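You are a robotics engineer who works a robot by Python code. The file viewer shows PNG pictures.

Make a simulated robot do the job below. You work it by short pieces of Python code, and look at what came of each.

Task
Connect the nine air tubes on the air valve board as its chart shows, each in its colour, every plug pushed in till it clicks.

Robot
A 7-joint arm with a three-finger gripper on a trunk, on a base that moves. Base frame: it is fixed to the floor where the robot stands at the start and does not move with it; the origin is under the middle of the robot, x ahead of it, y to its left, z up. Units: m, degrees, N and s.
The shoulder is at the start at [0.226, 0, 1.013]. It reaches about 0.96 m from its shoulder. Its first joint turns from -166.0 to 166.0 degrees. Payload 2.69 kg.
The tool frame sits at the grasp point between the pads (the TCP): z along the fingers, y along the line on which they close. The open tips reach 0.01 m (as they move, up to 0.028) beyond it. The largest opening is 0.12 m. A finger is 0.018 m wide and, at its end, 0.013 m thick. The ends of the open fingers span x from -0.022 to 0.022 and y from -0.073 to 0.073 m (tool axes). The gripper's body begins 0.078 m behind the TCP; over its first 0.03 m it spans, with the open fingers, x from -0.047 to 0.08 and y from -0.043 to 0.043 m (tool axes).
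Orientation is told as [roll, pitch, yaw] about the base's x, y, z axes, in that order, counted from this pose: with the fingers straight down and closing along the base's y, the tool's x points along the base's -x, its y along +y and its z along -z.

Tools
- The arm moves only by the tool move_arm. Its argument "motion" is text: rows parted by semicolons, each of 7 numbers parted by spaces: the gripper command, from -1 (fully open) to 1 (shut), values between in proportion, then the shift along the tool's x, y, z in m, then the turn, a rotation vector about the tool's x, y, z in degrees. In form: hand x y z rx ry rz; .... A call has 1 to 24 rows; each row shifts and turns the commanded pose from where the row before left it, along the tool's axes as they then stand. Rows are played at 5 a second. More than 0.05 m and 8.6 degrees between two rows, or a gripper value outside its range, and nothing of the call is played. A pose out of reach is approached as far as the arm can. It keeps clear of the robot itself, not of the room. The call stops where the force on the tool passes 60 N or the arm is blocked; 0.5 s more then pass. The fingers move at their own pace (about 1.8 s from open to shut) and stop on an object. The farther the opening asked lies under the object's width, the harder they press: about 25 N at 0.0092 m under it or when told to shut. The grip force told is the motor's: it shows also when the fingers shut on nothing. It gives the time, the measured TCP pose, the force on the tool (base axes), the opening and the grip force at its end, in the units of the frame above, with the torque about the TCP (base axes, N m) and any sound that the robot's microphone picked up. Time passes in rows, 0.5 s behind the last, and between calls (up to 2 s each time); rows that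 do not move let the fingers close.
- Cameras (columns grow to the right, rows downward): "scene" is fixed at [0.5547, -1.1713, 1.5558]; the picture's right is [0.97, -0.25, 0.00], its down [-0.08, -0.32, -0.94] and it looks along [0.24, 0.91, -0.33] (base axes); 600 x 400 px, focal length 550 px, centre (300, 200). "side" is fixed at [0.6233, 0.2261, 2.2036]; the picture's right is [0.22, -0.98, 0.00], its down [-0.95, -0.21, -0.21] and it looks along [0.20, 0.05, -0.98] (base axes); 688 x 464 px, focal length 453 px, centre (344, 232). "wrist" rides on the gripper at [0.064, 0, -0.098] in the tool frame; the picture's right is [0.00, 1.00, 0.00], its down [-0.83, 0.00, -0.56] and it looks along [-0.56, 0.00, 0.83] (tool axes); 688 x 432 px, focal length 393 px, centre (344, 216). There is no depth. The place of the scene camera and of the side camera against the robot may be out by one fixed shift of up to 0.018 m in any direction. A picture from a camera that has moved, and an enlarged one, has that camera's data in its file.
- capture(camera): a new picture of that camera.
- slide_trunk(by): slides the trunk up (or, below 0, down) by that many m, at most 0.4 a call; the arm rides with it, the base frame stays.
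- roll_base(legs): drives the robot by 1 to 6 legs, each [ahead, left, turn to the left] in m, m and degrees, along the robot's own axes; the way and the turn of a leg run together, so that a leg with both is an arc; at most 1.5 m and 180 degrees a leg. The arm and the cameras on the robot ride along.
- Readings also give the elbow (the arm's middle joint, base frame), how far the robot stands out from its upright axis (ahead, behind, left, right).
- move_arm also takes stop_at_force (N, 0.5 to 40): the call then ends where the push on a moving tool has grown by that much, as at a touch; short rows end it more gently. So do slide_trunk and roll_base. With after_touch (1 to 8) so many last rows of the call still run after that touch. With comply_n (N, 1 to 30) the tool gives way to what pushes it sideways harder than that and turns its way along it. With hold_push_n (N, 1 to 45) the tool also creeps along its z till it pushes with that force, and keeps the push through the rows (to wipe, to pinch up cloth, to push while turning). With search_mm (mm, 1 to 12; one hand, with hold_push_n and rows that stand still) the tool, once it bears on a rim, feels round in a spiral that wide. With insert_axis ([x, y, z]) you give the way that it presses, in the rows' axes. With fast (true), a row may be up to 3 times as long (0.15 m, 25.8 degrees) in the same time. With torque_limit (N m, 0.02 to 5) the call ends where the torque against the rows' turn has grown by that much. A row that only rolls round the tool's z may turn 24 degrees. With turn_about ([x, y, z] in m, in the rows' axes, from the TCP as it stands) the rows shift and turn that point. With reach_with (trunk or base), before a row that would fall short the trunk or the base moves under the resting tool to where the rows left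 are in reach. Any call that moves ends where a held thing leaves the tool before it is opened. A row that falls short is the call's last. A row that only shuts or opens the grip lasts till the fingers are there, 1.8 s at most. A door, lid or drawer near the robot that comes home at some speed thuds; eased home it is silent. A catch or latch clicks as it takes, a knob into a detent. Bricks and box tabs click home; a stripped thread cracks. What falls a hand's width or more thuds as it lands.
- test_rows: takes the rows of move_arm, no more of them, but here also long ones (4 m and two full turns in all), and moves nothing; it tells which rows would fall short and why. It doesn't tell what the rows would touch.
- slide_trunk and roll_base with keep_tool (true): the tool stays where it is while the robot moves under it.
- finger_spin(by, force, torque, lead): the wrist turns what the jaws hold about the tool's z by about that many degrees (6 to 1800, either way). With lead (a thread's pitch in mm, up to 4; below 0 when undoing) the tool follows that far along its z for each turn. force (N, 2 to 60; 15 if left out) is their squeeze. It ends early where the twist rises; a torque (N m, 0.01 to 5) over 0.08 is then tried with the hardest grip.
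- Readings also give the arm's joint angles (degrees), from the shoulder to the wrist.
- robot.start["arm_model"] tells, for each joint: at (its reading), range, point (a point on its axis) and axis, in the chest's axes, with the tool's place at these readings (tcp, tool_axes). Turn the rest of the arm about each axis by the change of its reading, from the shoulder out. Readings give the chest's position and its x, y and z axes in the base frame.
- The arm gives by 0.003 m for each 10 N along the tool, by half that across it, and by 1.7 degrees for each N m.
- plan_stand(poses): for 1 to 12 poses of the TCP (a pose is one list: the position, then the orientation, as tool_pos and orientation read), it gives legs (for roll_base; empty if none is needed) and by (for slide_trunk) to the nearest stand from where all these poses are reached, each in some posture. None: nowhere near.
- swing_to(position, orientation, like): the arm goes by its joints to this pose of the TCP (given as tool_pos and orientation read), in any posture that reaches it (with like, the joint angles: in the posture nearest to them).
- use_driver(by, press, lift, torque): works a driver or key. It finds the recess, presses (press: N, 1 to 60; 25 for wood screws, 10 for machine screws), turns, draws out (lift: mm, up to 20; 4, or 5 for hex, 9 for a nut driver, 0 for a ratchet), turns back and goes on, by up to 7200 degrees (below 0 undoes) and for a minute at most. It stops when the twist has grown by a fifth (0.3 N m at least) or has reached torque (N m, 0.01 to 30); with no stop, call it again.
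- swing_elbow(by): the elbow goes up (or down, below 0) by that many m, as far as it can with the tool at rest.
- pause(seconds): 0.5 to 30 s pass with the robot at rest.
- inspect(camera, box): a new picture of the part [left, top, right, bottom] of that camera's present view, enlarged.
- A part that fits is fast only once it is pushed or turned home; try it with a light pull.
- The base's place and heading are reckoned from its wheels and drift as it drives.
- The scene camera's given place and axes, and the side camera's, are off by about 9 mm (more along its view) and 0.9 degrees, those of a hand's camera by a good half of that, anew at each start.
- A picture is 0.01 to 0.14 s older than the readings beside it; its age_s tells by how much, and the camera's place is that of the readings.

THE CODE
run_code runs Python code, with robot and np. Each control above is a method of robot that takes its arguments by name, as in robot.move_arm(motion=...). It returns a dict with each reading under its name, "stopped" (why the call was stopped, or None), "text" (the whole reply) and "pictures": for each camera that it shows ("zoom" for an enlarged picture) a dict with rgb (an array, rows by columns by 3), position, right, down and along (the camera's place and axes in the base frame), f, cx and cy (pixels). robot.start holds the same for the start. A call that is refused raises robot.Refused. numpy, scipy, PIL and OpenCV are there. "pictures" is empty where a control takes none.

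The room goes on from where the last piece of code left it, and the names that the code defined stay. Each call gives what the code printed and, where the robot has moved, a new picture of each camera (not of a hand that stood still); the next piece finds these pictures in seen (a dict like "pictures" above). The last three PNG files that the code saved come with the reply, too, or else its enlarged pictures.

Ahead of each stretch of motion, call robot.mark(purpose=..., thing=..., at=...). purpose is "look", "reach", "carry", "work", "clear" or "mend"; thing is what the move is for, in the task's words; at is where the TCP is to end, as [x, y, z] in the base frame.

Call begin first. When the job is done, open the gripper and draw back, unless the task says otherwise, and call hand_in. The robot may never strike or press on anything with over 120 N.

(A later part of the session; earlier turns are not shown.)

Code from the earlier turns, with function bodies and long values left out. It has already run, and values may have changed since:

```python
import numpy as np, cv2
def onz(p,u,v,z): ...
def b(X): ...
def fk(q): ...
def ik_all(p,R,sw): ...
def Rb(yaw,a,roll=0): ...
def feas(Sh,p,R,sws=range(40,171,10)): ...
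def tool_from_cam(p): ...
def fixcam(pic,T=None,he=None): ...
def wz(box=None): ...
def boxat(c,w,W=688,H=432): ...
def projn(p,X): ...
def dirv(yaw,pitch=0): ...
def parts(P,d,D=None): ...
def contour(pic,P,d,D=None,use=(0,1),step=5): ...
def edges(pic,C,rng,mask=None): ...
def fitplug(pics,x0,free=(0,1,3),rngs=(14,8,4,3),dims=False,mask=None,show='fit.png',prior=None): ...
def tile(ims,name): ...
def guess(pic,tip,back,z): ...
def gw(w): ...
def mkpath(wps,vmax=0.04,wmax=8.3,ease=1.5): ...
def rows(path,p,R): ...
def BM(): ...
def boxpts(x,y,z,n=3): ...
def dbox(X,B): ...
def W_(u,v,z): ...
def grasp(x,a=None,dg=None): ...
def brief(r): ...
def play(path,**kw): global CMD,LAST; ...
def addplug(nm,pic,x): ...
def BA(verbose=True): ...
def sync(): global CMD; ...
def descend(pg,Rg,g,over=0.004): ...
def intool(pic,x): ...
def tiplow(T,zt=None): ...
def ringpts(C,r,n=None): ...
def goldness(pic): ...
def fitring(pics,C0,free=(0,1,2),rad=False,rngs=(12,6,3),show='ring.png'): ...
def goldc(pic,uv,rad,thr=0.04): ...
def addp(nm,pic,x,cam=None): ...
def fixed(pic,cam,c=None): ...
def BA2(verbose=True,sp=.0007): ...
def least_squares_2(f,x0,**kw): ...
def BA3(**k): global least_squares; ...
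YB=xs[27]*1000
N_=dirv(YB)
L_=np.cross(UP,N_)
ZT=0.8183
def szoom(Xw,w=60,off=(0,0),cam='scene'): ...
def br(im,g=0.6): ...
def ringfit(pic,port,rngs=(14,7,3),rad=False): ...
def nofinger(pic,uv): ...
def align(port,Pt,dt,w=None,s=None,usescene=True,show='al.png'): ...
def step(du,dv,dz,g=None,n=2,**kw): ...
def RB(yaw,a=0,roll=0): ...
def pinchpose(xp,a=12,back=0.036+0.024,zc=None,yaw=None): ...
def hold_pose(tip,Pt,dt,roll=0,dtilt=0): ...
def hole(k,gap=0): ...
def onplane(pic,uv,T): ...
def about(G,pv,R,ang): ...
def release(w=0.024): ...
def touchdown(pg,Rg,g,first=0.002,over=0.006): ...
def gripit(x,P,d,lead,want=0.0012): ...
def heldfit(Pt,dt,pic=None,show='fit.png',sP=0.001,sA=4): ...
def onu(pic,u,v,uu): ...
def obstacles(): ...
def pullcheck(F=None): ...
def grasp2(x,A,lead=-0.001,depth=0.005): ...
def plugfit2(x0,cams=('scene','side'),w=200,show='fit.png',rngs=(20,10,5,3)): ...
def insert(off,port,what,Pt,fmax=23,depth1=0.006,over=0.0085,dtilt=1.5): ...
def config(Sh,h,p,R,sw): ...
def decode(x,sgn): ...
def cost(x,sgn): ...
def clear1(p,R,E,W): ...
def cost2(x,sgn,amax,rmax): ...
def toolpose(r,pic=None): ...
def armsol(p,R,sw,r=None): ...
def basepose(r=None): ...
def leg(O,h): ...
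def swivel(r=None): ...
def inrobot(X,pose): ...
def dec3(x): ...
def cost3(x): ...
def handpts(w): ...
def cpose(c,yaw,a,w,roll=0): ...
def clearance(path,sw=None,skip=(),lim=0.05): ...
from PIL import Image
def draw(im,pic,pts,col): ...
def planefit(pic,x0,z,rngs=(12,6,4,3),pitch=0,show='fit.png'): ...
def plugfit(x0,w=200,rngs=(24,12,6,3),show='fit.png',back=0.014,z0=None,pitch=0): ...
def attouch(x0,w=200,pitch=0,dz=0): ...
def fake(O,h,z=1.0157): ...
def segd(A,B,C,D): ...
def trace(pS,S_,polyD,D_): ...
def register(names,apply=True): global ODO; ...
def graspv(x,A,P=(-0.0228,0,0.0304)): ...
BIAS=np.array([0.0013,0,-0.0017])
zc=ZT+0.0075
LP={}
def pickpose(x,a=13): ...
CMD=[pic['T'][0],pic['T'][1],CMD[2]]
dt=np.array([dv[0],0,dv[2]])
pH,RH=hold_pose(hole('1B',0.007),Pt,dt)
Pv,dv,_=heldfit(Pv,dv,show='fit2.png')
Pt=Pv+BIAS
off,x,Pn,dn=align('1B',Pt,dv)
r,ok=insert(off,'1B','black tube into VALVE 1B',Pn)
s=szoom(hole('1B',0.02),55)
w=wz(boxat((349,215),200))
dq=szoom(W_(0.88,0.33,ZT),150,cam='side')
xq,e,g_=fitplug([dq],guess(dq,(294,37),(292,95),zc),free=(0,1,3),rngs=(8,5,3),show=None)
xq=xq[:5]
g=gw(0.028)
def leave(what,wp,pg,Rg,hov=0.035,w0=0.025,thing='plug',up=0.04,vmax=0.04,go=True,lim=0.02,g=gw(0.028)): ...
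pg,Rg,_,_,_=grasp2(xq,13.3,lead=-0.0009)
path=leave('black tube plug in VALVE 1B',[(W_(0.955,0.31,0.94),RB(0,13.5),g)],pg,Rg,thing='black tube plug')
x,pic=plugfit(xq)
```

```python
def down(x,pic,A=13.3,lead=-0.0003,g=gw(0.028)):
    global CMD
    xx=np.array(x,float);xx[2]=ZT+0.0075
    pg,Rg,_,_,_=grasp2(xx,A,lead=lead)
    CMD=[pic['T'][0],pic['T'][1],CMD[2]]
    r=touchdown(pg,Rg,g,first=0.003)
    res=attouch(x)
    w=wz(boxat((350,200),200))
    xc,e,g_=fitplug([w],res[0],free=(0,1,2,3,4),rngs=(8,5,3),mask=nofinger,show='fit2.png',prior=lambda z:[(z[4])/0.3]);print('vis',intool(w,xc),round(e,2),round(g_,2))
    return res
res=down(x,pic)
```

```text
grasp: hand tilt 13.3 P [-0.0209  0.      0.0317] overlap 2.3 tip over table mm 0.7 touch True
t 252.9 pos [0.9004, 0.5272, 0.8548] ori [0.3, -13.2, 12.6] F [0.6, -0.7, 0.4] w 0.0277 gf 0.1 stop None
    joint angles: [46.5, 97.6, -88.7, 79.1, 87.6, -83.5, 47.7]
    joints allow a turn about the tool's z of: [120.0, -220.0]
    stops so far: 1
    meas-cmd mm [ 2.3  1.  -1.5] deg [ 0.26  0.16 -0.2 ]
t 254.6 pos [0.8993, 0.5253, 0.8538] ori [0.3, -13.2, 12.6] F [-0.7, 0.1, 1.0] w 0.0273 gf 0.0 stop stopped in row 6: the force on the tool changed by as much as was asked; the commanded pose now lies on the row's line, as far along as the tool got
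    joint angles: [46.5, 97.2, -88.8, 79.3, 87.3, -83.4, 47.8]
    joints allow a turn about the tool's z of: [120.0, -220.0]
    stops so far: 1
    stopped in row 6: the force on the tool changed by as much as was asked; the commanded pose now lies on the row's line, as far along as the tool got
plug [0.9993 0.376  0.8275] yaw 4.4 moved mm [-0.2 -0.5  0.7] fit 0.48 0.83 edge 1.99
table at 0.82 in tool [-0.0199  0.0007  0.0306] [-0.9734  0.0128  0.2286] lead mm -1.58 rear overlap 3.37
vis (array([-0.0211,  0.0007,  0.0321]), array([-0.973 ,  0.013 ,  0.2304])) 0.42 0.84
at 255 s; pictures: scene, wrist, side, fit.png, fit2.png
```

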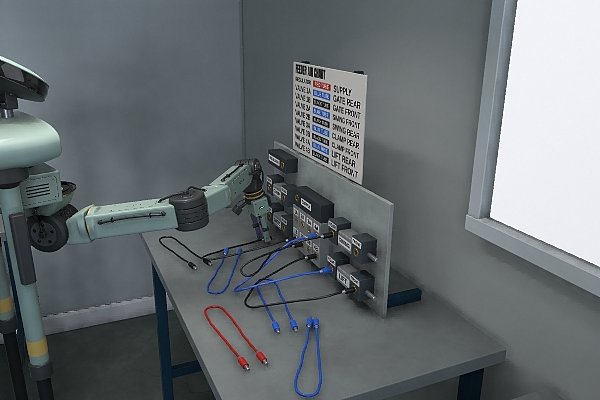

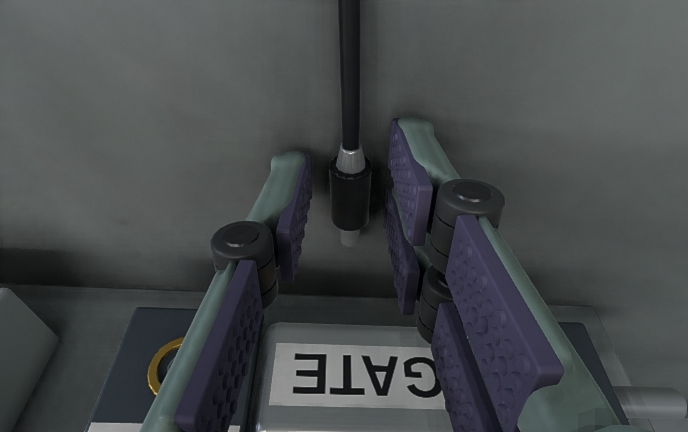

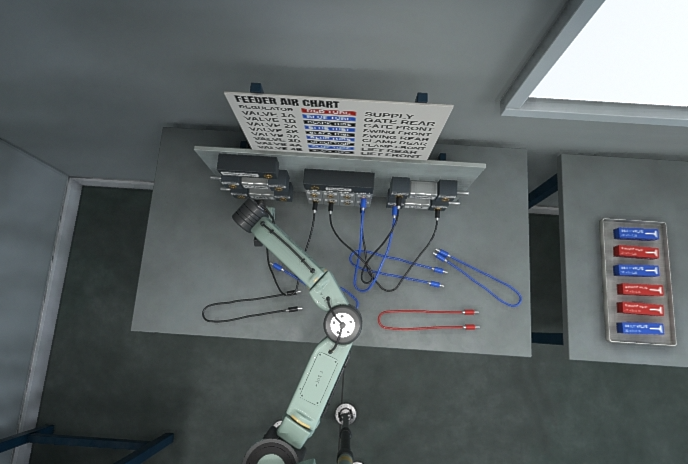

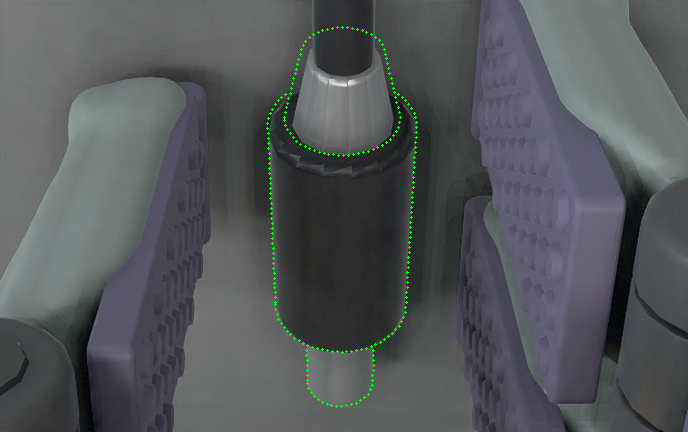

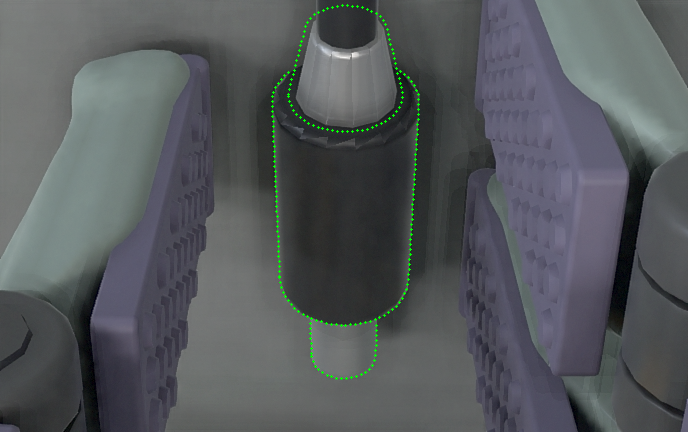

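```python
TB=np.array([-0.0009,0,0.0009])
Pt,dt=gripit(*res,want=-0.001);Pt=Pt+TB
pH,RH=hold_pose(hole('gateF',0.007),Pt,dt)
robot.mark(purpose='carry',thing='black tube plug',at=list(map(float,pH)))
p0,Rr,_=CMD
path=mkpath([tuple(CMD),(p0+[0,0,0.02]-0.006*N_+0.003*L_,Rr,1),(pH-0.017*N_-0.02*L_,RH,1),(pH,RH,1)],vmax=0.016,wmax=7,ease=2)
clearance(path+[(pH+0.021*N_,RH,1)],lim=0.03);play(path);print(swivel())
off,x,Pn,dn=align('gateF',Pt,dt)
off2,*_=align('gateF',Pt,dt,usescene=False,show='al2.png')
```

```text
t 255.5 pos [0.8995, 0.526, 0.851] ori [0.3, -13.2, 12.6] F [-0.1, 0.1, 0.1] w 0.0141 gf 25.3 stop None
    joint angles: [46.5, 97.1, -88.8, 79.2, 87.2, -83.3, 47.7]
    joints allow a turn about the tool's z of: [120.0, -220.0]
    stops so far: 1
    meas-cmd mm [ 0.7  0.8 -1.7] deg [-0.    0.01 -0.1 ]
clear {'fing': (0.0, 'cylLlo', 10), 'link': (0.019, 'cylLhi', 10), 'body': (0.02, 'cylLhi', 10), 'box': (0.001, 'cylLhi', 10), 'neck': (0.028, 'cylLhi', 10)}
q min [ 32.  97. -89.  63.  87. -89.  48.] max [ 47. 101. -86.  80.  89. -84.  55.]
t 258.0 pos [0.8908, 0.6027, 0.9044] ori [0.1, -13.3, 9.0] F [0.4, 0.1, -0.3] w 0.0141 gf 24.9 stop None
    joint angles: [34.8, 100.8, -86.7, 69.8, 88.5, -88.7, 53.5]
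    joints allow a turn about the tool's z of: [120.0, -220.0]
    stops so far: 1
    meas-cmd mm [1.4 0.5 0.2] deg [ 0.11 -0.07 -0.03]
93.54773433204616
 ring off mm [-0.46  0.07] 68 0.51
 ring off mm [0.5  0.09] 94 0.01
tip - hole mm (in,left,up) [-7.15  1.51 -0.14] yaw -0.1 pitch 0.1 fit 0.43 0.88 | held [-0.0199 -0.0003  0.0305] [-0.9736 -0.0038  0.2282]
 ring off mm [-0.47  0.07] 68 0.48
tip - hole mm (in,left,up) [-5.09  1.51 -1.68] yaw -0.4 pitch 0.7 fit 0.49 0.91 | held [-0.0216 -0.0003  0.0326] [-0.9761 -0.0084  0.2171]
at 258 s; pictures: scene, wrist, side, al.png, al2.png
```

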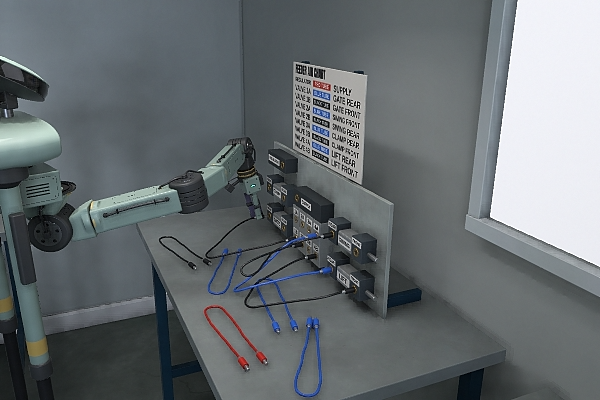

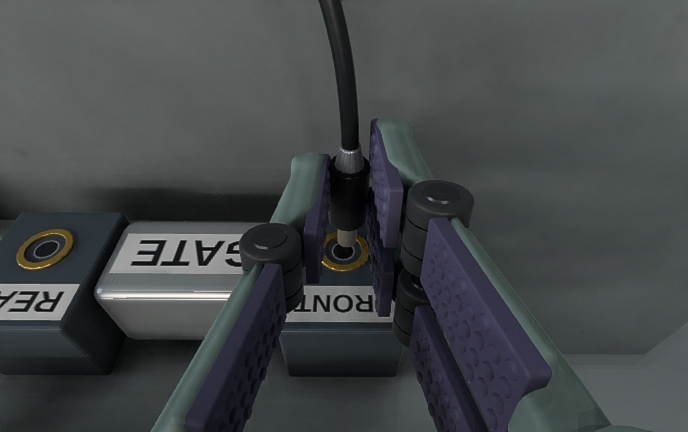

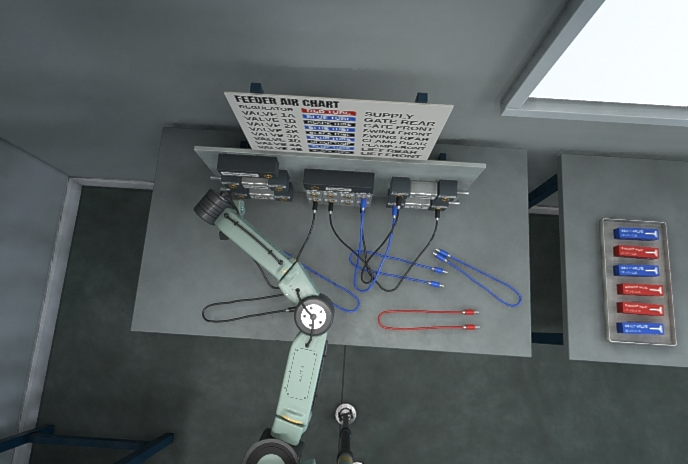

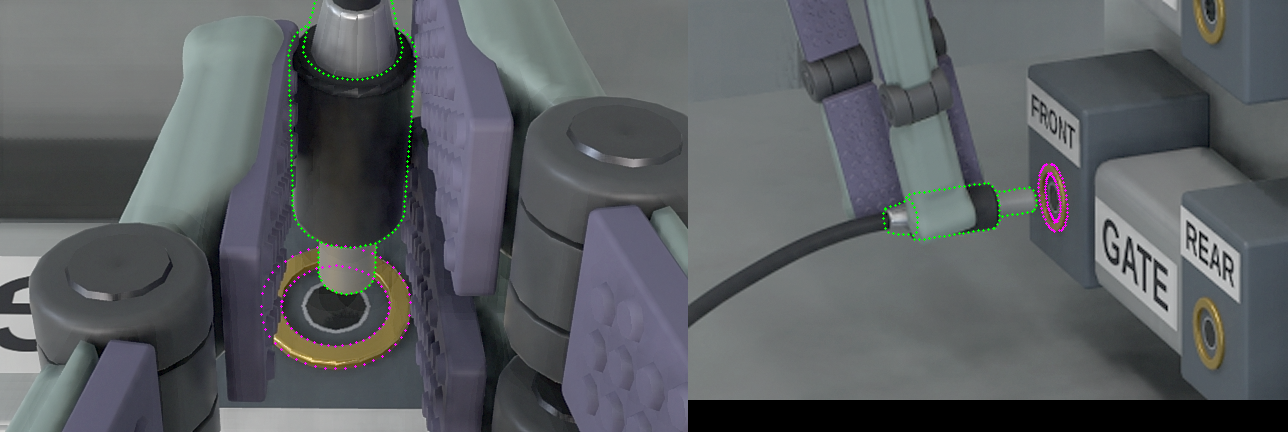

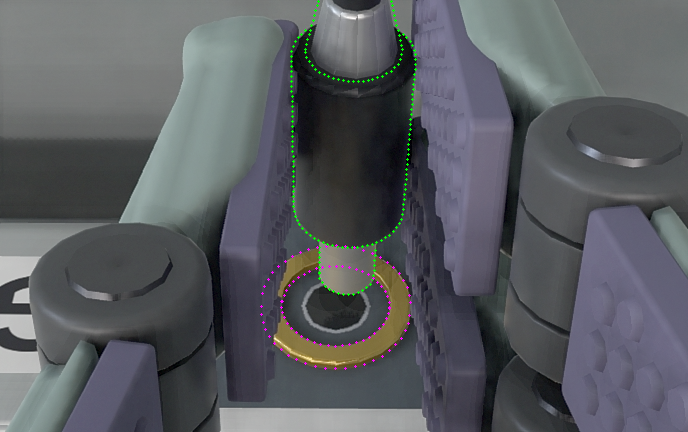

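```python
r,ok=insert(off,'gateF','black tube into GATE FRONT',Pn)
print(ok)
if ok:
    r=pullcheck();print('pull',np.array(r['contact_force'])@N_)
s=szoom(hole('gateF',0.02),55);w=wz(boxat((349,215),200));tile([br(w['rgb']),br(s['rgb'])],'a.png')
dq=szoom(W_(0.82,0.33,ZT),150,cam='side');Image.fromarray(br(dq['rgb'])).save('c.png')
sq=szoom(W_(0.82,0.33,ZT),130);Image.fromarray(br(sq['rgb'])).save('b.png')
```

```text
t 259.7 pos [0.902, 0.6037, 0.9053] ori [0.1, -12.9, 9.0] F [-4.0, -2.6, 0.3] w 0.0141 gf 24.8 stop None
    joint angles: [33.2, 100.5, -86.8, 65.7, 88.3, -89.0, 51.0]
    joints allow a turn about the tool's z of: [120.0, -220.0]
    stops so far: 1
    meas-cmd mm [-1.9 -0.6  1.9] deg [-0.04  0.36 -0.13]
t 261.6 pos [0.9098, 0.6046, 0.904] ori [-0.4, -13.4, 9.0] F [-24.8, -9.9, 0.3] w 0.0141 gf 25.0 stop None
    joint angles: [31.7, 101.0, -88.3, 62.9, 88.6, -88.3, 49.5]
    joints allow a turn about the tool's z of: [120.0, -220.0]
    heard: snap
    stops so far: 1
    meas-cmd mm [-9.7 -2.2  1.3] deg [-0.68  1.27 -0.25]
went [0.0167 0.0017 0.0007] gap was 0.00714656291375059 torque [-0.23, 0.55, 0.02]
True
t 262.6 pos [0.9089, 0.6049, 0.9043] ori [0.1, -15.6, 8.8] F [9.8, 2.4, 0.9] w 0.0141 gf 24.7 stop None
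    mean force: [8.69, 2.03, 0.76]
    joint angles: [33.7, 101.0, -87.9, 67.0, 87.2, -86.6, 52.0]
    joints allow a turn about the tool's z of: [120.0, -220.0]
    stops so far: 1
    meas-cmd mm [1.8 0.  1.6] deg [ 0.15 -0.83 -0.32]
pull 10.055493326094261
at 263 s; pictures: scene, wrist, side, a.png, c.png, b.png
```

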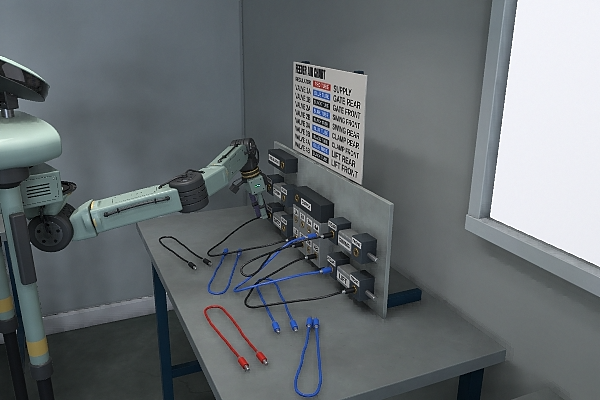

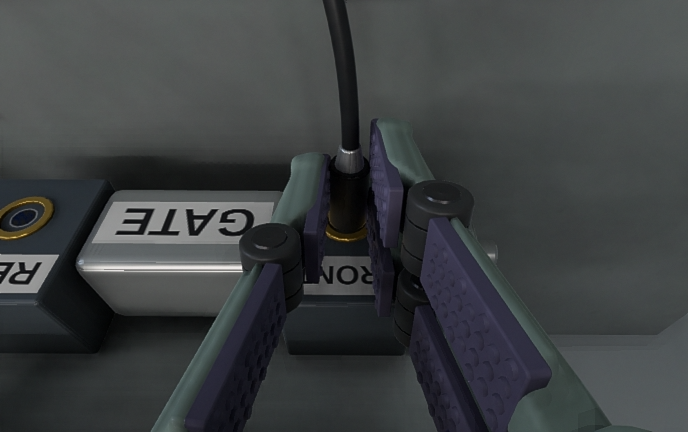

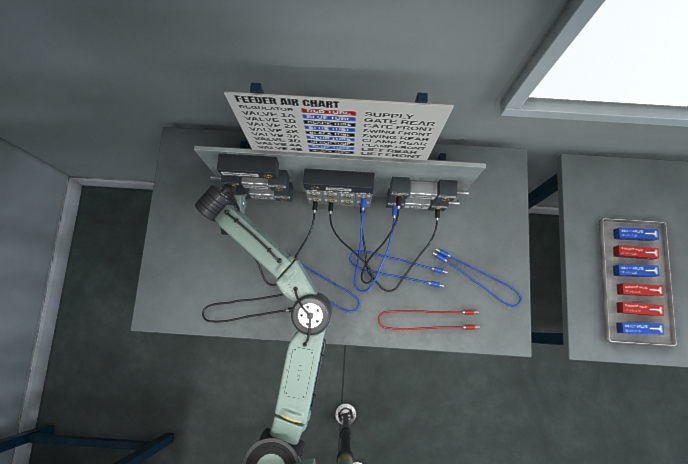

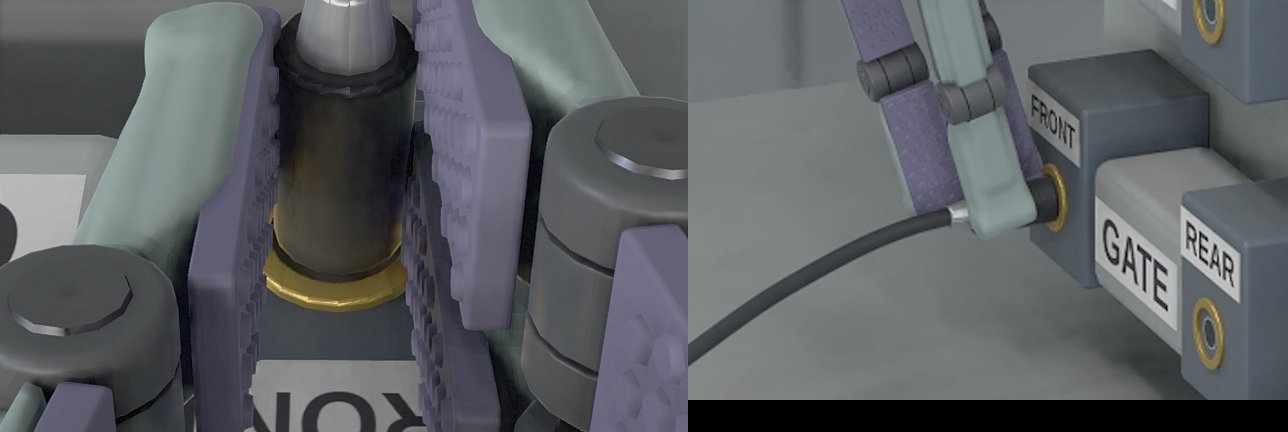

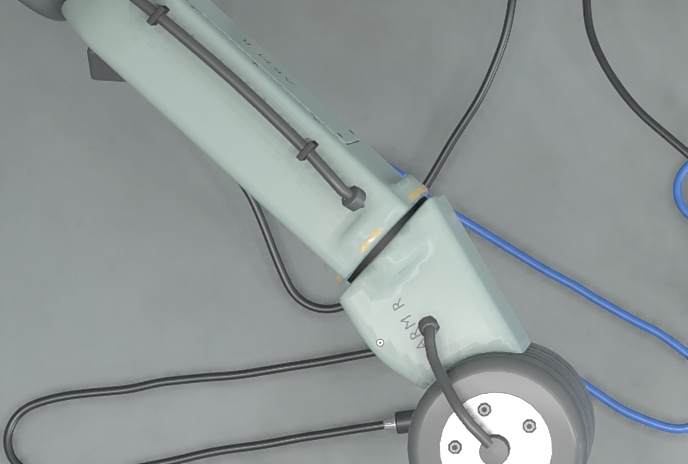

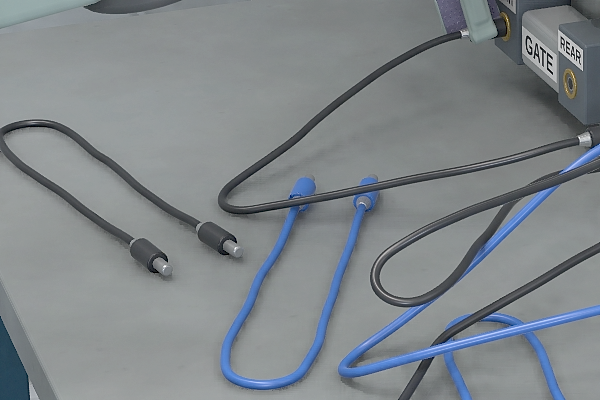

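```python
poly=[(511,0),(507,35),(492,80),(462,130),(428,186),(400,228),(370,275),(342,306)]
for ps in [(520,160),(460,171),(400,182),(360,190),(320,198),(270,207),(235,210)]:
    print(ps,trace(ps,sq,poly,dq))
for k in ('bLu','bLl'):
    xq,e,g_=fitplug([sq],LP[k],free=(0,1,3),rngs=(8,5,3),show=None);print(k,b(LP[k][:3]),b(xq[:3]),xq[3]-YB,e,g_)
xu=LP['bLu'];du=dirv(xu[3])
for ps in [(460,171),(400,182),(360,190),(320,198)]:
    X=W_(*trace(ps,sq,poly,dq)[0])-xu[:3];print('along',round(X@du,4),'lat',round(X@dirv(xu[3]+90),4),'z',round(X[2],4))
```

```text
(520, 160) (array([0.947, 0.228, 0.869]), 0.0002)
(460, 171) (array([0.908, 0.243, 0.861]), 0.0004)
(400, 182) (array([0.872, 0.262, 0.852]), 0.0003)
(360, 190) (array([0.847, 0.276, 0.844]), 0.0004)
(320, 198) (array([0.823, 0.291, 0.837]), 0.0002)
(270, 207) (array([0.792, 0.309, 0.828]), 0.0002)
(235, 210) (array([0.772, 0.325, 0.823]), 0.0003)
bLu [0.8685 0.3187 0.8258] [0.8678 0.3073 0.8258] 40.42794735712833 0.6323256125162768 0.7142857142857143
bLl [0.8304 0.3396 0.8258] [0.8265 0.3366 0.8258] 61.57632229790591 0.23501235305941945 0.8333333333333334
along -0.0512 lat -0.0684 z 0.0352
along -0.0496 lat -0.0277 z 0.0262
along -0.0478 lat 0.0009 z 0.0182
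along -0.0446 lat 0.029 z 0.0112
at 263 s; pictures: none, as the robot has not moved
```

```python
xq=LP['bLu'].copy();pg,Rg,_,_,_=grasp2(xq,5,lead=-0.0005);dq_=dirv(xq[3])
path=leave('black tube plug in GATE FRONT',[(W_(0.91,0.37,0.955),RB(40,8),g)],pg+0.009*dq_,Rg,hov=0.04,thing='blue tube plug')
x,pic=plugfit(xq)
```

```text
grasp: hand tilt 5.0 P [-0.0218  0.      0.0253] overlap 2.1 tip over table mm 0.5 touch True
t 263.6 pos [0.9085, 0.6048, 0.9029] ori [0.0, -15.5, 8.9] F [0.0, -0.8, -0.6] w 0.0247 gf 0.0 stop None
    mean force: [0.73, -0.05, -0.43]
    joint angles: [33.6, 100.9, -87.8, 66.9, 87.1, -86.8, 51.9]
    joints allow a turn about the tool's z of: [120.0, -220.0]
    stops so far: 1
    meas-cmd mm [-0.2 -0.4  0.2] deg [-0.03  0.02 -0.07]
clear {'fing': (0.004, 'cylLlo', 0), 'box': (0.009, 'cylLhi', 0)}
q min [ 34.  98. -87.  68.  87. -92. -12.] max [ 64. 105. -81.  99. 104. -87.  54.]
t 266.4 pos [0.7996, 0.4386, 0.8917] ori [0.3, -4.9, 73.4] F [0.9, 0.1, -0.1] w 0.0275 gf 0.0 stop None
    joint angles: [62.9, 94.9, -78.5, 97.3, 97.6, -96.1, -10.6]
    joints allow a turn about the tool's z of: [190.0, -160.0]
    stops so far: 1
    meas-cmd mm [-0.8 -1.9  2.6] deg [-0.01  0.31 -0.04]
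plug [0.8697 0.3159 0.8268] yaw 62.7 moved mm [ 1.6 -2.6  1. ] fit 0.05 0.94 edge 2.72
at 266 s; pictures: scene, wrist, side, fit.png
```

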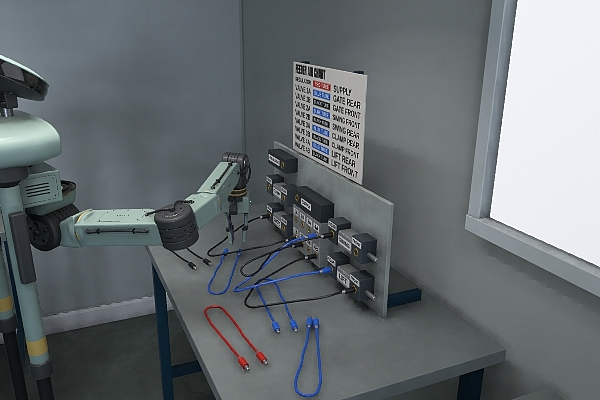

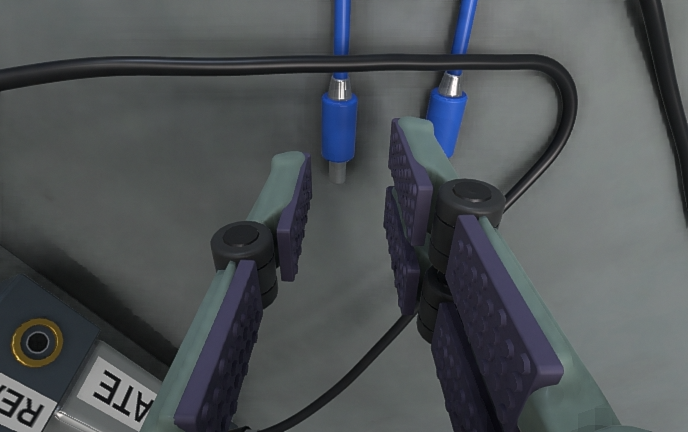

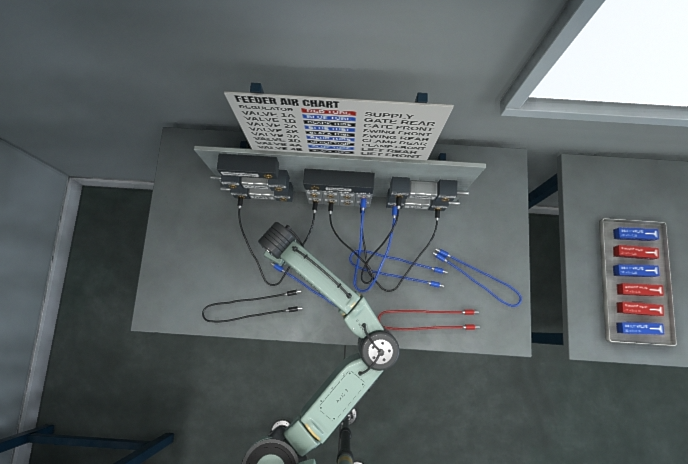

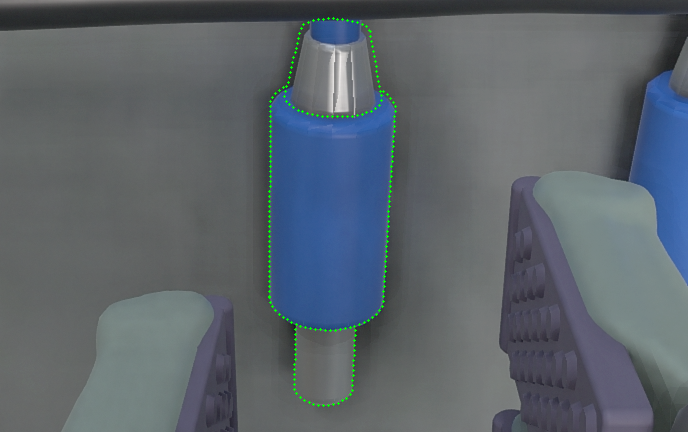

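```python
full=wz();X=onz(full,410,63,0.833)-x[:3];print('black tube along',X@dirv(x[3]))
def down(x,pic,A=13.3,lead=-0.0003,g=gw(0.028),ahead=0.0):
    global CMD
    xx=np.array(x,float);xx[2]=ZT+0.0075
    pg,Rg,_,_,_=grasp2(xx,A,lead=lead);d=dirv(x[3])
    CMD=[pic['T'][0],pic['T'][1],CMD[2]]
    if ahead:
        play(mkpath([tuple(CMD),(pg+ahead*d+[0,0,0.025],Rg,g),(pg+ahead*d+[0,0,0.011],Rg,g),(pg+[0,0,0.0045],Rg,g)],vmax=0.012,ease=1.5))
        r=play([(pg+[0,0,z],Rg,g) for z in np.arange(0.003,-0.0061,-0.0012)],stop_at_force=3.5)
    else: r=touchdown(pg,Rg,g,first=0.003)
    res=attouch(x)
    w=wz(boxat((350,205),200))
    xc,e,g_=fitplug([w],res[0],free=(0,1,2,3,4),rngs=(8,5,3),mask=nofinger,show='fit2.png',prior=lambda z:[(z[4])/0.3]);print('vis',intool(w,xc),round(e,2),round(g_,2))
    return res
res=down(x,pic,A=5.5,lead=-0.0003,ahead=0.007)
```

```text
black tube along -0.04381196443284374
grasp: hand tilt 5.5 P [-0.022   0.      0.0257] overlap 1.9 tip over table mm 0.5 touch True
t 267.7 pos [0.7983, 0.4281, 0.8543] ori [0.3, -5.4, 71.8] F [0.4, 0.2, -0.2] w 0.0272 gf 0.2 stop None
    joint angles: [65.2, 92.0, -81.4, 99.5, 94.7, -92.9, -9.9]
    joints allow a turn about the tool's z of: [180.0, -160.0]
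    stops so far: 1
    meas-cmd mm [-0.3 -1.   0.5] deg [-0.    0.31  0.05]
t 269.3 pos [0.798, 0.4303, 0.8496] ori [0.5, -5.3, 71.9] F [-0.3, -0.7, 1.0] w 0.0272 gf 0.0 stop stopped in row 6: the force on the tool changed by as much as was asked; the commanded pose now lies on the row's line, as far along as the tool got
    joint angles: [65.1, 91.7, -81.7, 99.5, 94.3, -92.8, -9.9]
    joints allow a turn about the tool's z of: [180.0, -160.0]
    stops so far: 1
    stopped in row 6: the force on the tool changed by as much as was asked; the commanded pose now lies on the row's line, as far along as the tool got
plug [0.869  0.3168 0.8267] yaw 62.8 moved mm [-0.8  0.7 -0.1] fit 0.02 0.93 edge 2.5
table at 0.8192 in tool [-0.0216  0.0001  0.0249] [-0.9958 -0.0043  0.0911] lead mm -0.69 rear overlap 2.25
vis (array([-0.0223,  0.0001,  0.0258]), array([-0.9931, -0.0029,  0.1172])) 0.38 0.96
at 269 s; pictures: scene, wrist, side, fit.png, fit2.png
```

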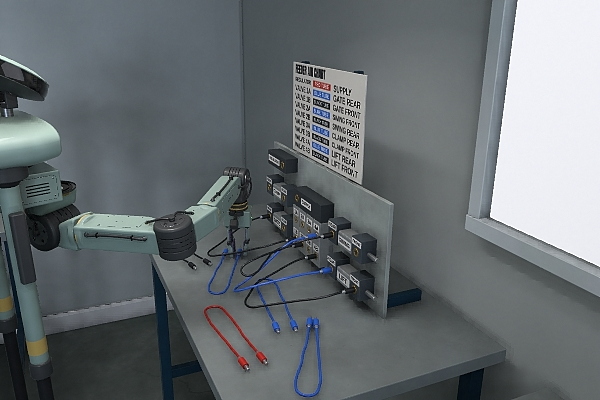

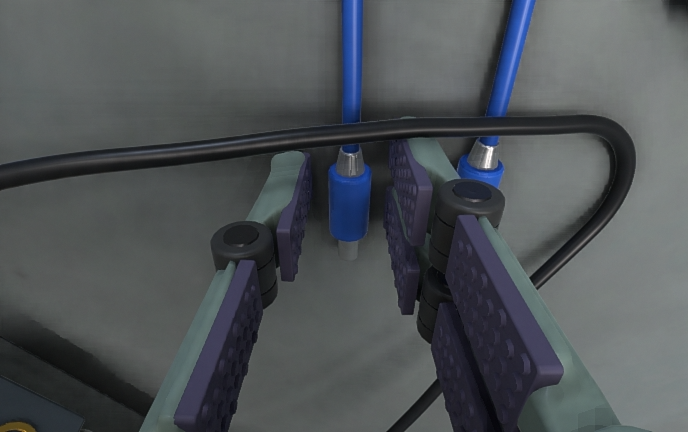

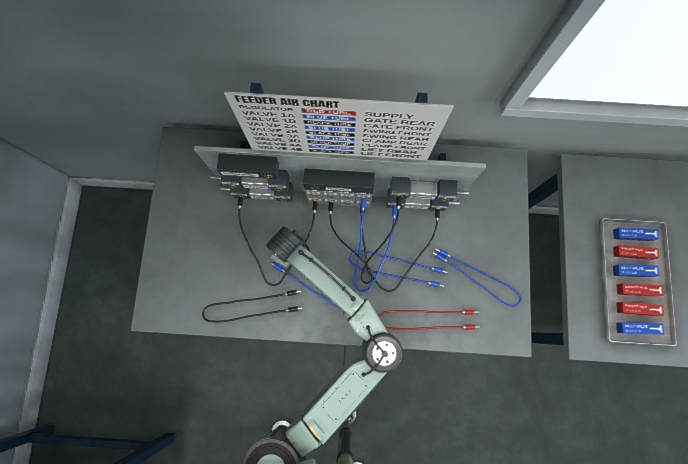

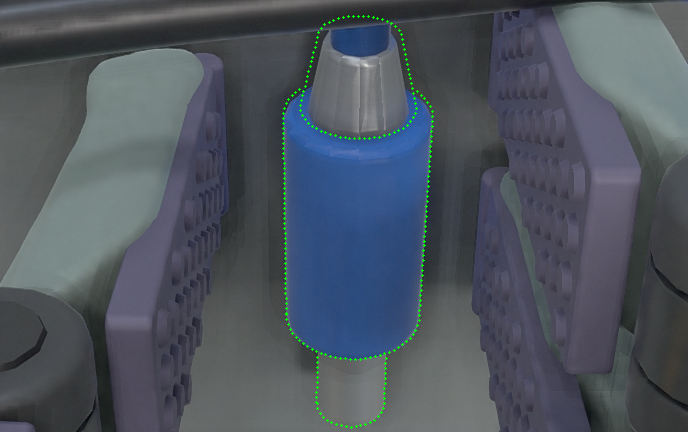

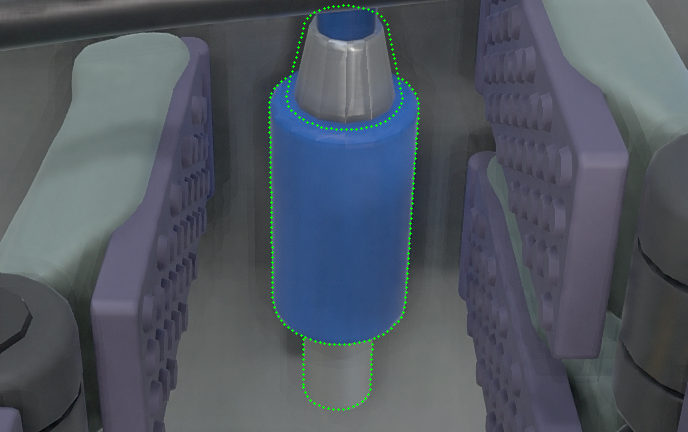

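```python
Pt,dt=gripit(*res,want=-0.0008);Pt=Pt+0.5*TB
pH,RH=hold_pose(hole('1A',0.007),Pt,dt)
robot.mark(purpose='carry',thing='blue tube plug',at=list(map(float,pH)))
p0,Rr,_=CMD
path=mkpath([tuple(CMD),(W_(0.885,0.315,0.868),RB(55,5.5),1),(W_(0.935,0.28,0.925),RB(25,5.5),1),(pH-0.022*N_+0.006*L_,RH,1)],vmax=0.015,wmax=6,ease=2)
clearance(path+[(pH+0.021*N_,RH,1)],lim=0.03);play(path);print(swivel())
Pv,dv,_=heldfit(Pt,dt)
sq=szoom(W_(0.87,0.3,0.85),150);Image.fromarray(br(sq['rgb'])).save('b.png')
dq=szoom(W_(0.85,0.3,ZT),170,cam='side');Image.fromarray(br(dq['rgb'])).save('c.png')
```

```text
t 270.0 pos [0.798, 0.4303, 0.8495] ori [0.5, -5.3, 71.9] F [-0.1, -0.3, -0.8] w 0.0138 gf 24.3 stop None
    mean force: [-0.03, 0.15, -0.03]
    joint angles: [65.1, 91.7, -81.7, 99.5, 94.3, -92.8, -9.9]
    joints allow a turn about the tool's z of: [180.0, -160.0]
    stops so far: 1
    meas-cmd mm [-0.3  0.1  0. ] deg [ 0.1   0.08 -0.11]
clear {'fing': (0.0, 'valve', 15), 'link': (0.005, 'valve', 15), 'body': (0.006, 'valve', 15), 'box': (0.009, 'valve', 15)}
q min [  49.   92.  -82.   56.   92. -102.   -9.] max [ 64. 102. -77.  99.  94. -93.  34.]
t 273.5 pos [0.9061, 0.3776, 0.9677] ori [0.0, -5.6, 8.6] F [0.2, 0.5, -0.9] w 0.0146 gf 24.9 stop None
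    joint angles: [57.1, 102.9, -78.7, 71.3, 95.7, -100.0, 34.5]
    joints allow a turn about the tool's z of: [140.0, -200.0]
    stops so far: 1
    meas-cmd mm [-0.1 -2.8  0.3] deg [ 0.06 -0.37 -0.45]
88.49568036297858
held: P [-0.0234 -0.      0.0269] d [-0.9961 -0.0011  0.0878] tilt 5.0 rear [0.0045 0.     0.0245] fit 0.41 0.92
at 273 s; pictures: scene, wrist, side, fit.png, b.png, c.png
```

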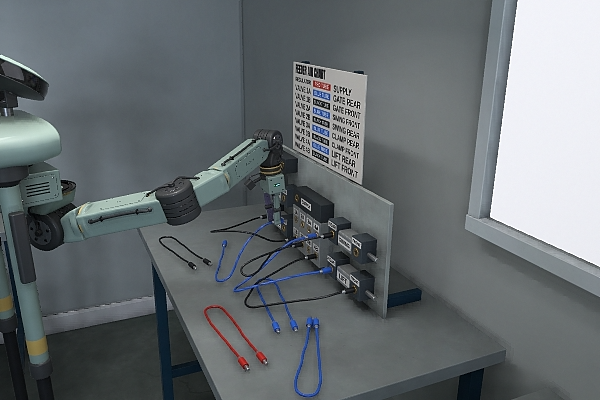

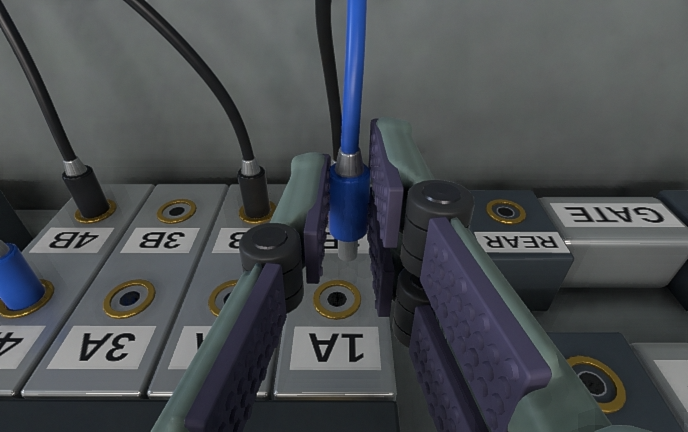

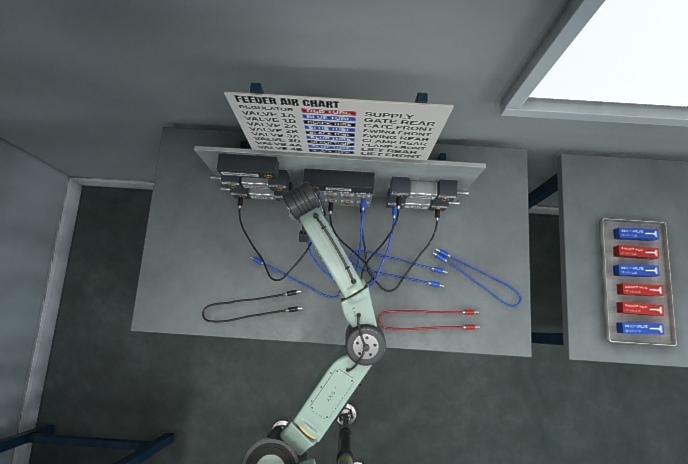

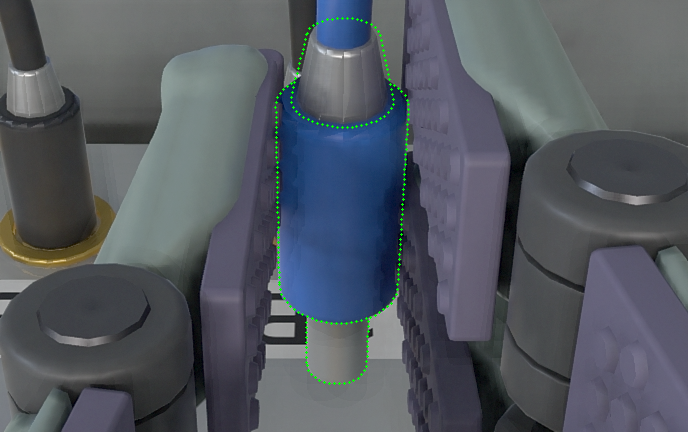

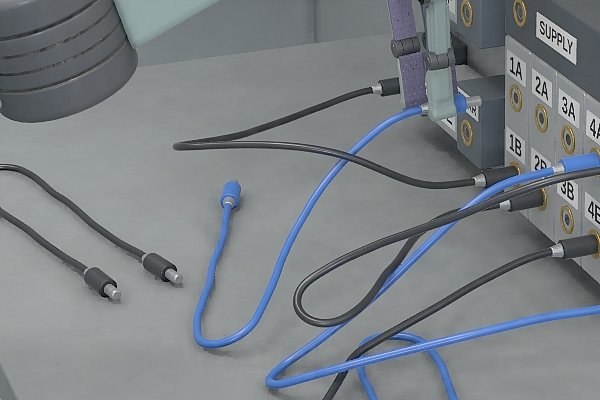

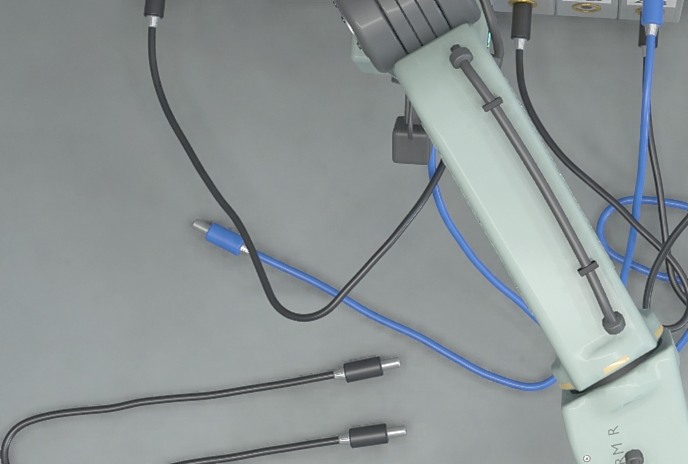

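```python
dt=np.array([dv[0],0,dv[2]]);pH,RH=hold_pose(hole('1A',0.007),Pt,dt)
play(mkpath([tuple(CMD),(pH,RH,1)],vmax=0.012,ease=1.5))
off,x,Pn,dn=align('1A',Pt,dt)
off2,*_=align('1A',Pt,dt,usescene=False,show='al2.png')
```

```text
t 274.6 pos [0.9287, 0.3747, 0.9688] ori [0.0, -5.5, 8.7] F [0.3, 0.8, -0.8] w 0.0146 gf 24.7 stop None
    joint angles: [54.0, 102.8, -79.4, 64.2, 94.4, -100.2, 30.3]
    joints allow a turn about the tool's z of: [140.0, -200.0]
    stops so far: 1
    meas-cmd mm [-0.3 -3.3  1.3] deg [ 0.07 -0.46 -0.35]
 ring off mm [-1.58  0.05] 66 0.47
 ring off mm [ 0.48 -0.44] 96 0.46
tip - hole mm (in,left,up) [-7.48 -1.91  0.46] yaw -0.2 pitch 0.3 fit 0.47 0.93 | held [-0.0222 -0.0001  0.0254] [-0.9958  0.      0.091 ]
 ring off mm [-1.57  0.04] 66 0.46
tip - hole mm (in,left,up) [-6.4  -1.91 -0.53] yaw -0.3 pitch 0.7 fit 0.44 0.89 | held [-0.0232 -0.      0.0266] [-0.9964 -0.0011  0.0853]
at 275 s; pictures: scene, wrist, side, al.png, al2.png
```

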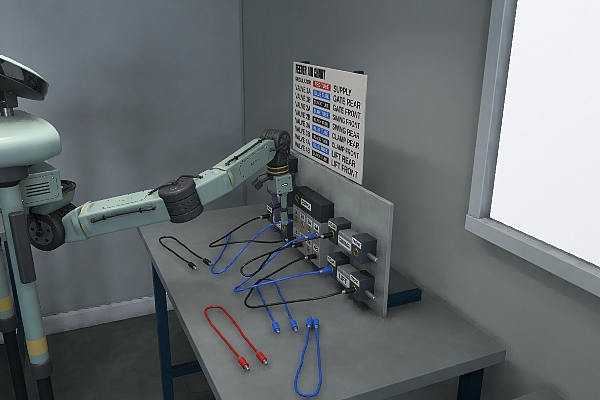

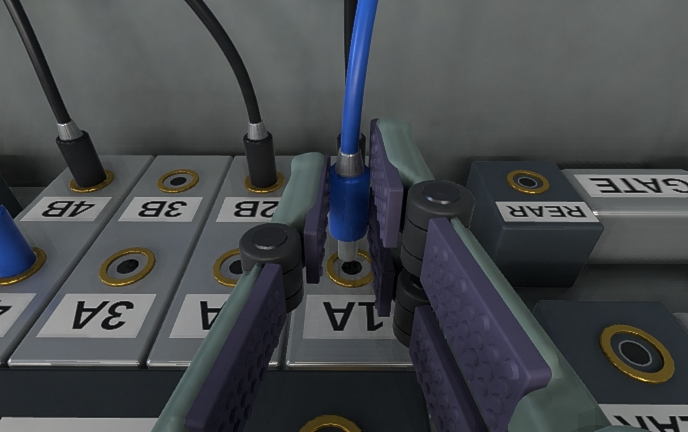

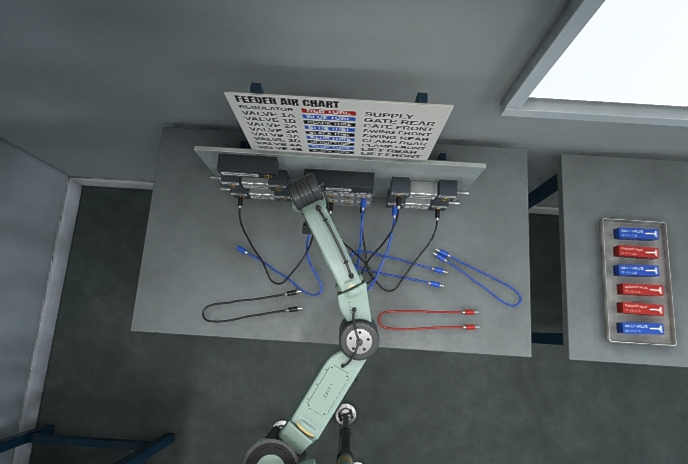

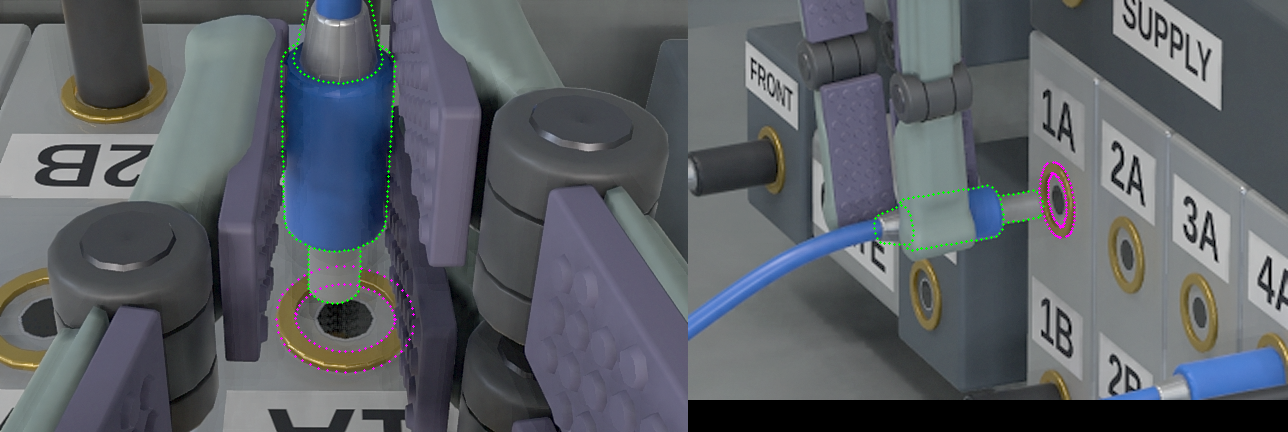

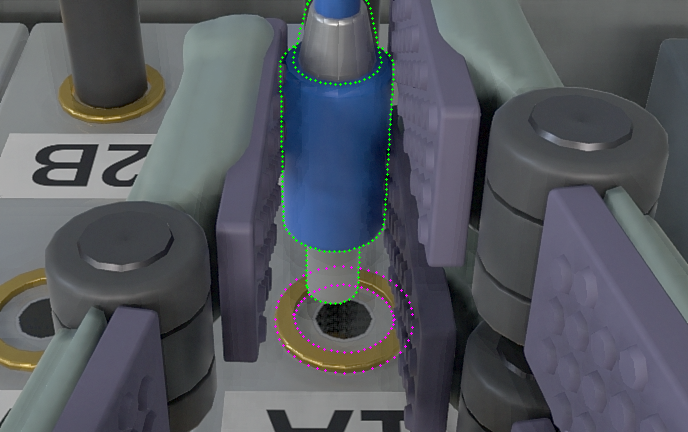

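```python
r,ok=insert(off,'1A','blue tube into VALVE 1A',Pn)
print(ok)
if ok:
    r=pullcheck();print('pull',np.array(r['contact_force'])@N_)
s=szoom(hole('1A',0.02),55);w=wz(boxat((349,215),200));tile([br(w['rgb']),br(s['rgb'])],'a.png')
sq=szoom(W_(0.87,0.35,0.85),130);Image.fromarray(br(sq['rgb'])).save('b.png')
dq=szoom(W_(0.86,0.36,ZT),150,cam='side');Image.fromarray(br(dq['rgb'])).save('c.png')
```

```text
t 276.6 pos [0.9399, 0.3799, 0.9689] ori [0.1, -4.9, 8.6] F [-4.9, -1.5, 0.3] w 0.0139 gf 25.0 stop None
    joint angles: [51.1, 102.8, -79.8, 59.2, 93.7, -100.7, 28.1]
    joints allow a turn about the tool's z of: [140.0, -200.0]
    stops so far: 1
    meas-cmd mm [-1.8  1.3  1.6] deg [ 0.02  0.66 -0.2 ]
t 278.5 pos [0.9493, 0.3804, 0.967] ori [0.0, -5.4, 8.8] F [-22.9, -5.3, 1.3] w 0.0139 gf 25.0 stop None
    joint angles: [49.2, 103.7, -81.9, 55.3, 94.6, -99.6, 25.8]
    joints allow a turn about the tool's z of: [150.0, -190.0]
    heard: snap
    stops so far: 1
    meas-cmd mm [-8.1 -0.8  0.3] deg [-0.23  1.63 -0.01]
went [ 0.0189  0.0063 -0.0008] gap was 0.007481027374222208 torque [-0.1, 0.53, -0.05]
True
t 279.6 pos [0.95, 0.3802, 0.9677] ori [0.1, -7.1, 8.7] F [6.4, 1.5, 1.2] w 0.0139 gf 25.1 stop None
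    mean force: [6.62, 0.48, 0.39]
    joint angles: [51.3, 103.5, -81.1, 59.4, 94.0, -98.1, 27.8]
    joints allow a turn about the tool's z of: [140.0, -200.0]
    stops so far: 1
    meas-cmd mm [4.1 0.9 1. ] deg [ 0.12 -0.03 -0.09]
pull 6.556261128978701
at 280 s; pictures: scene, wrist, side, a.png, b.png, c.png
```

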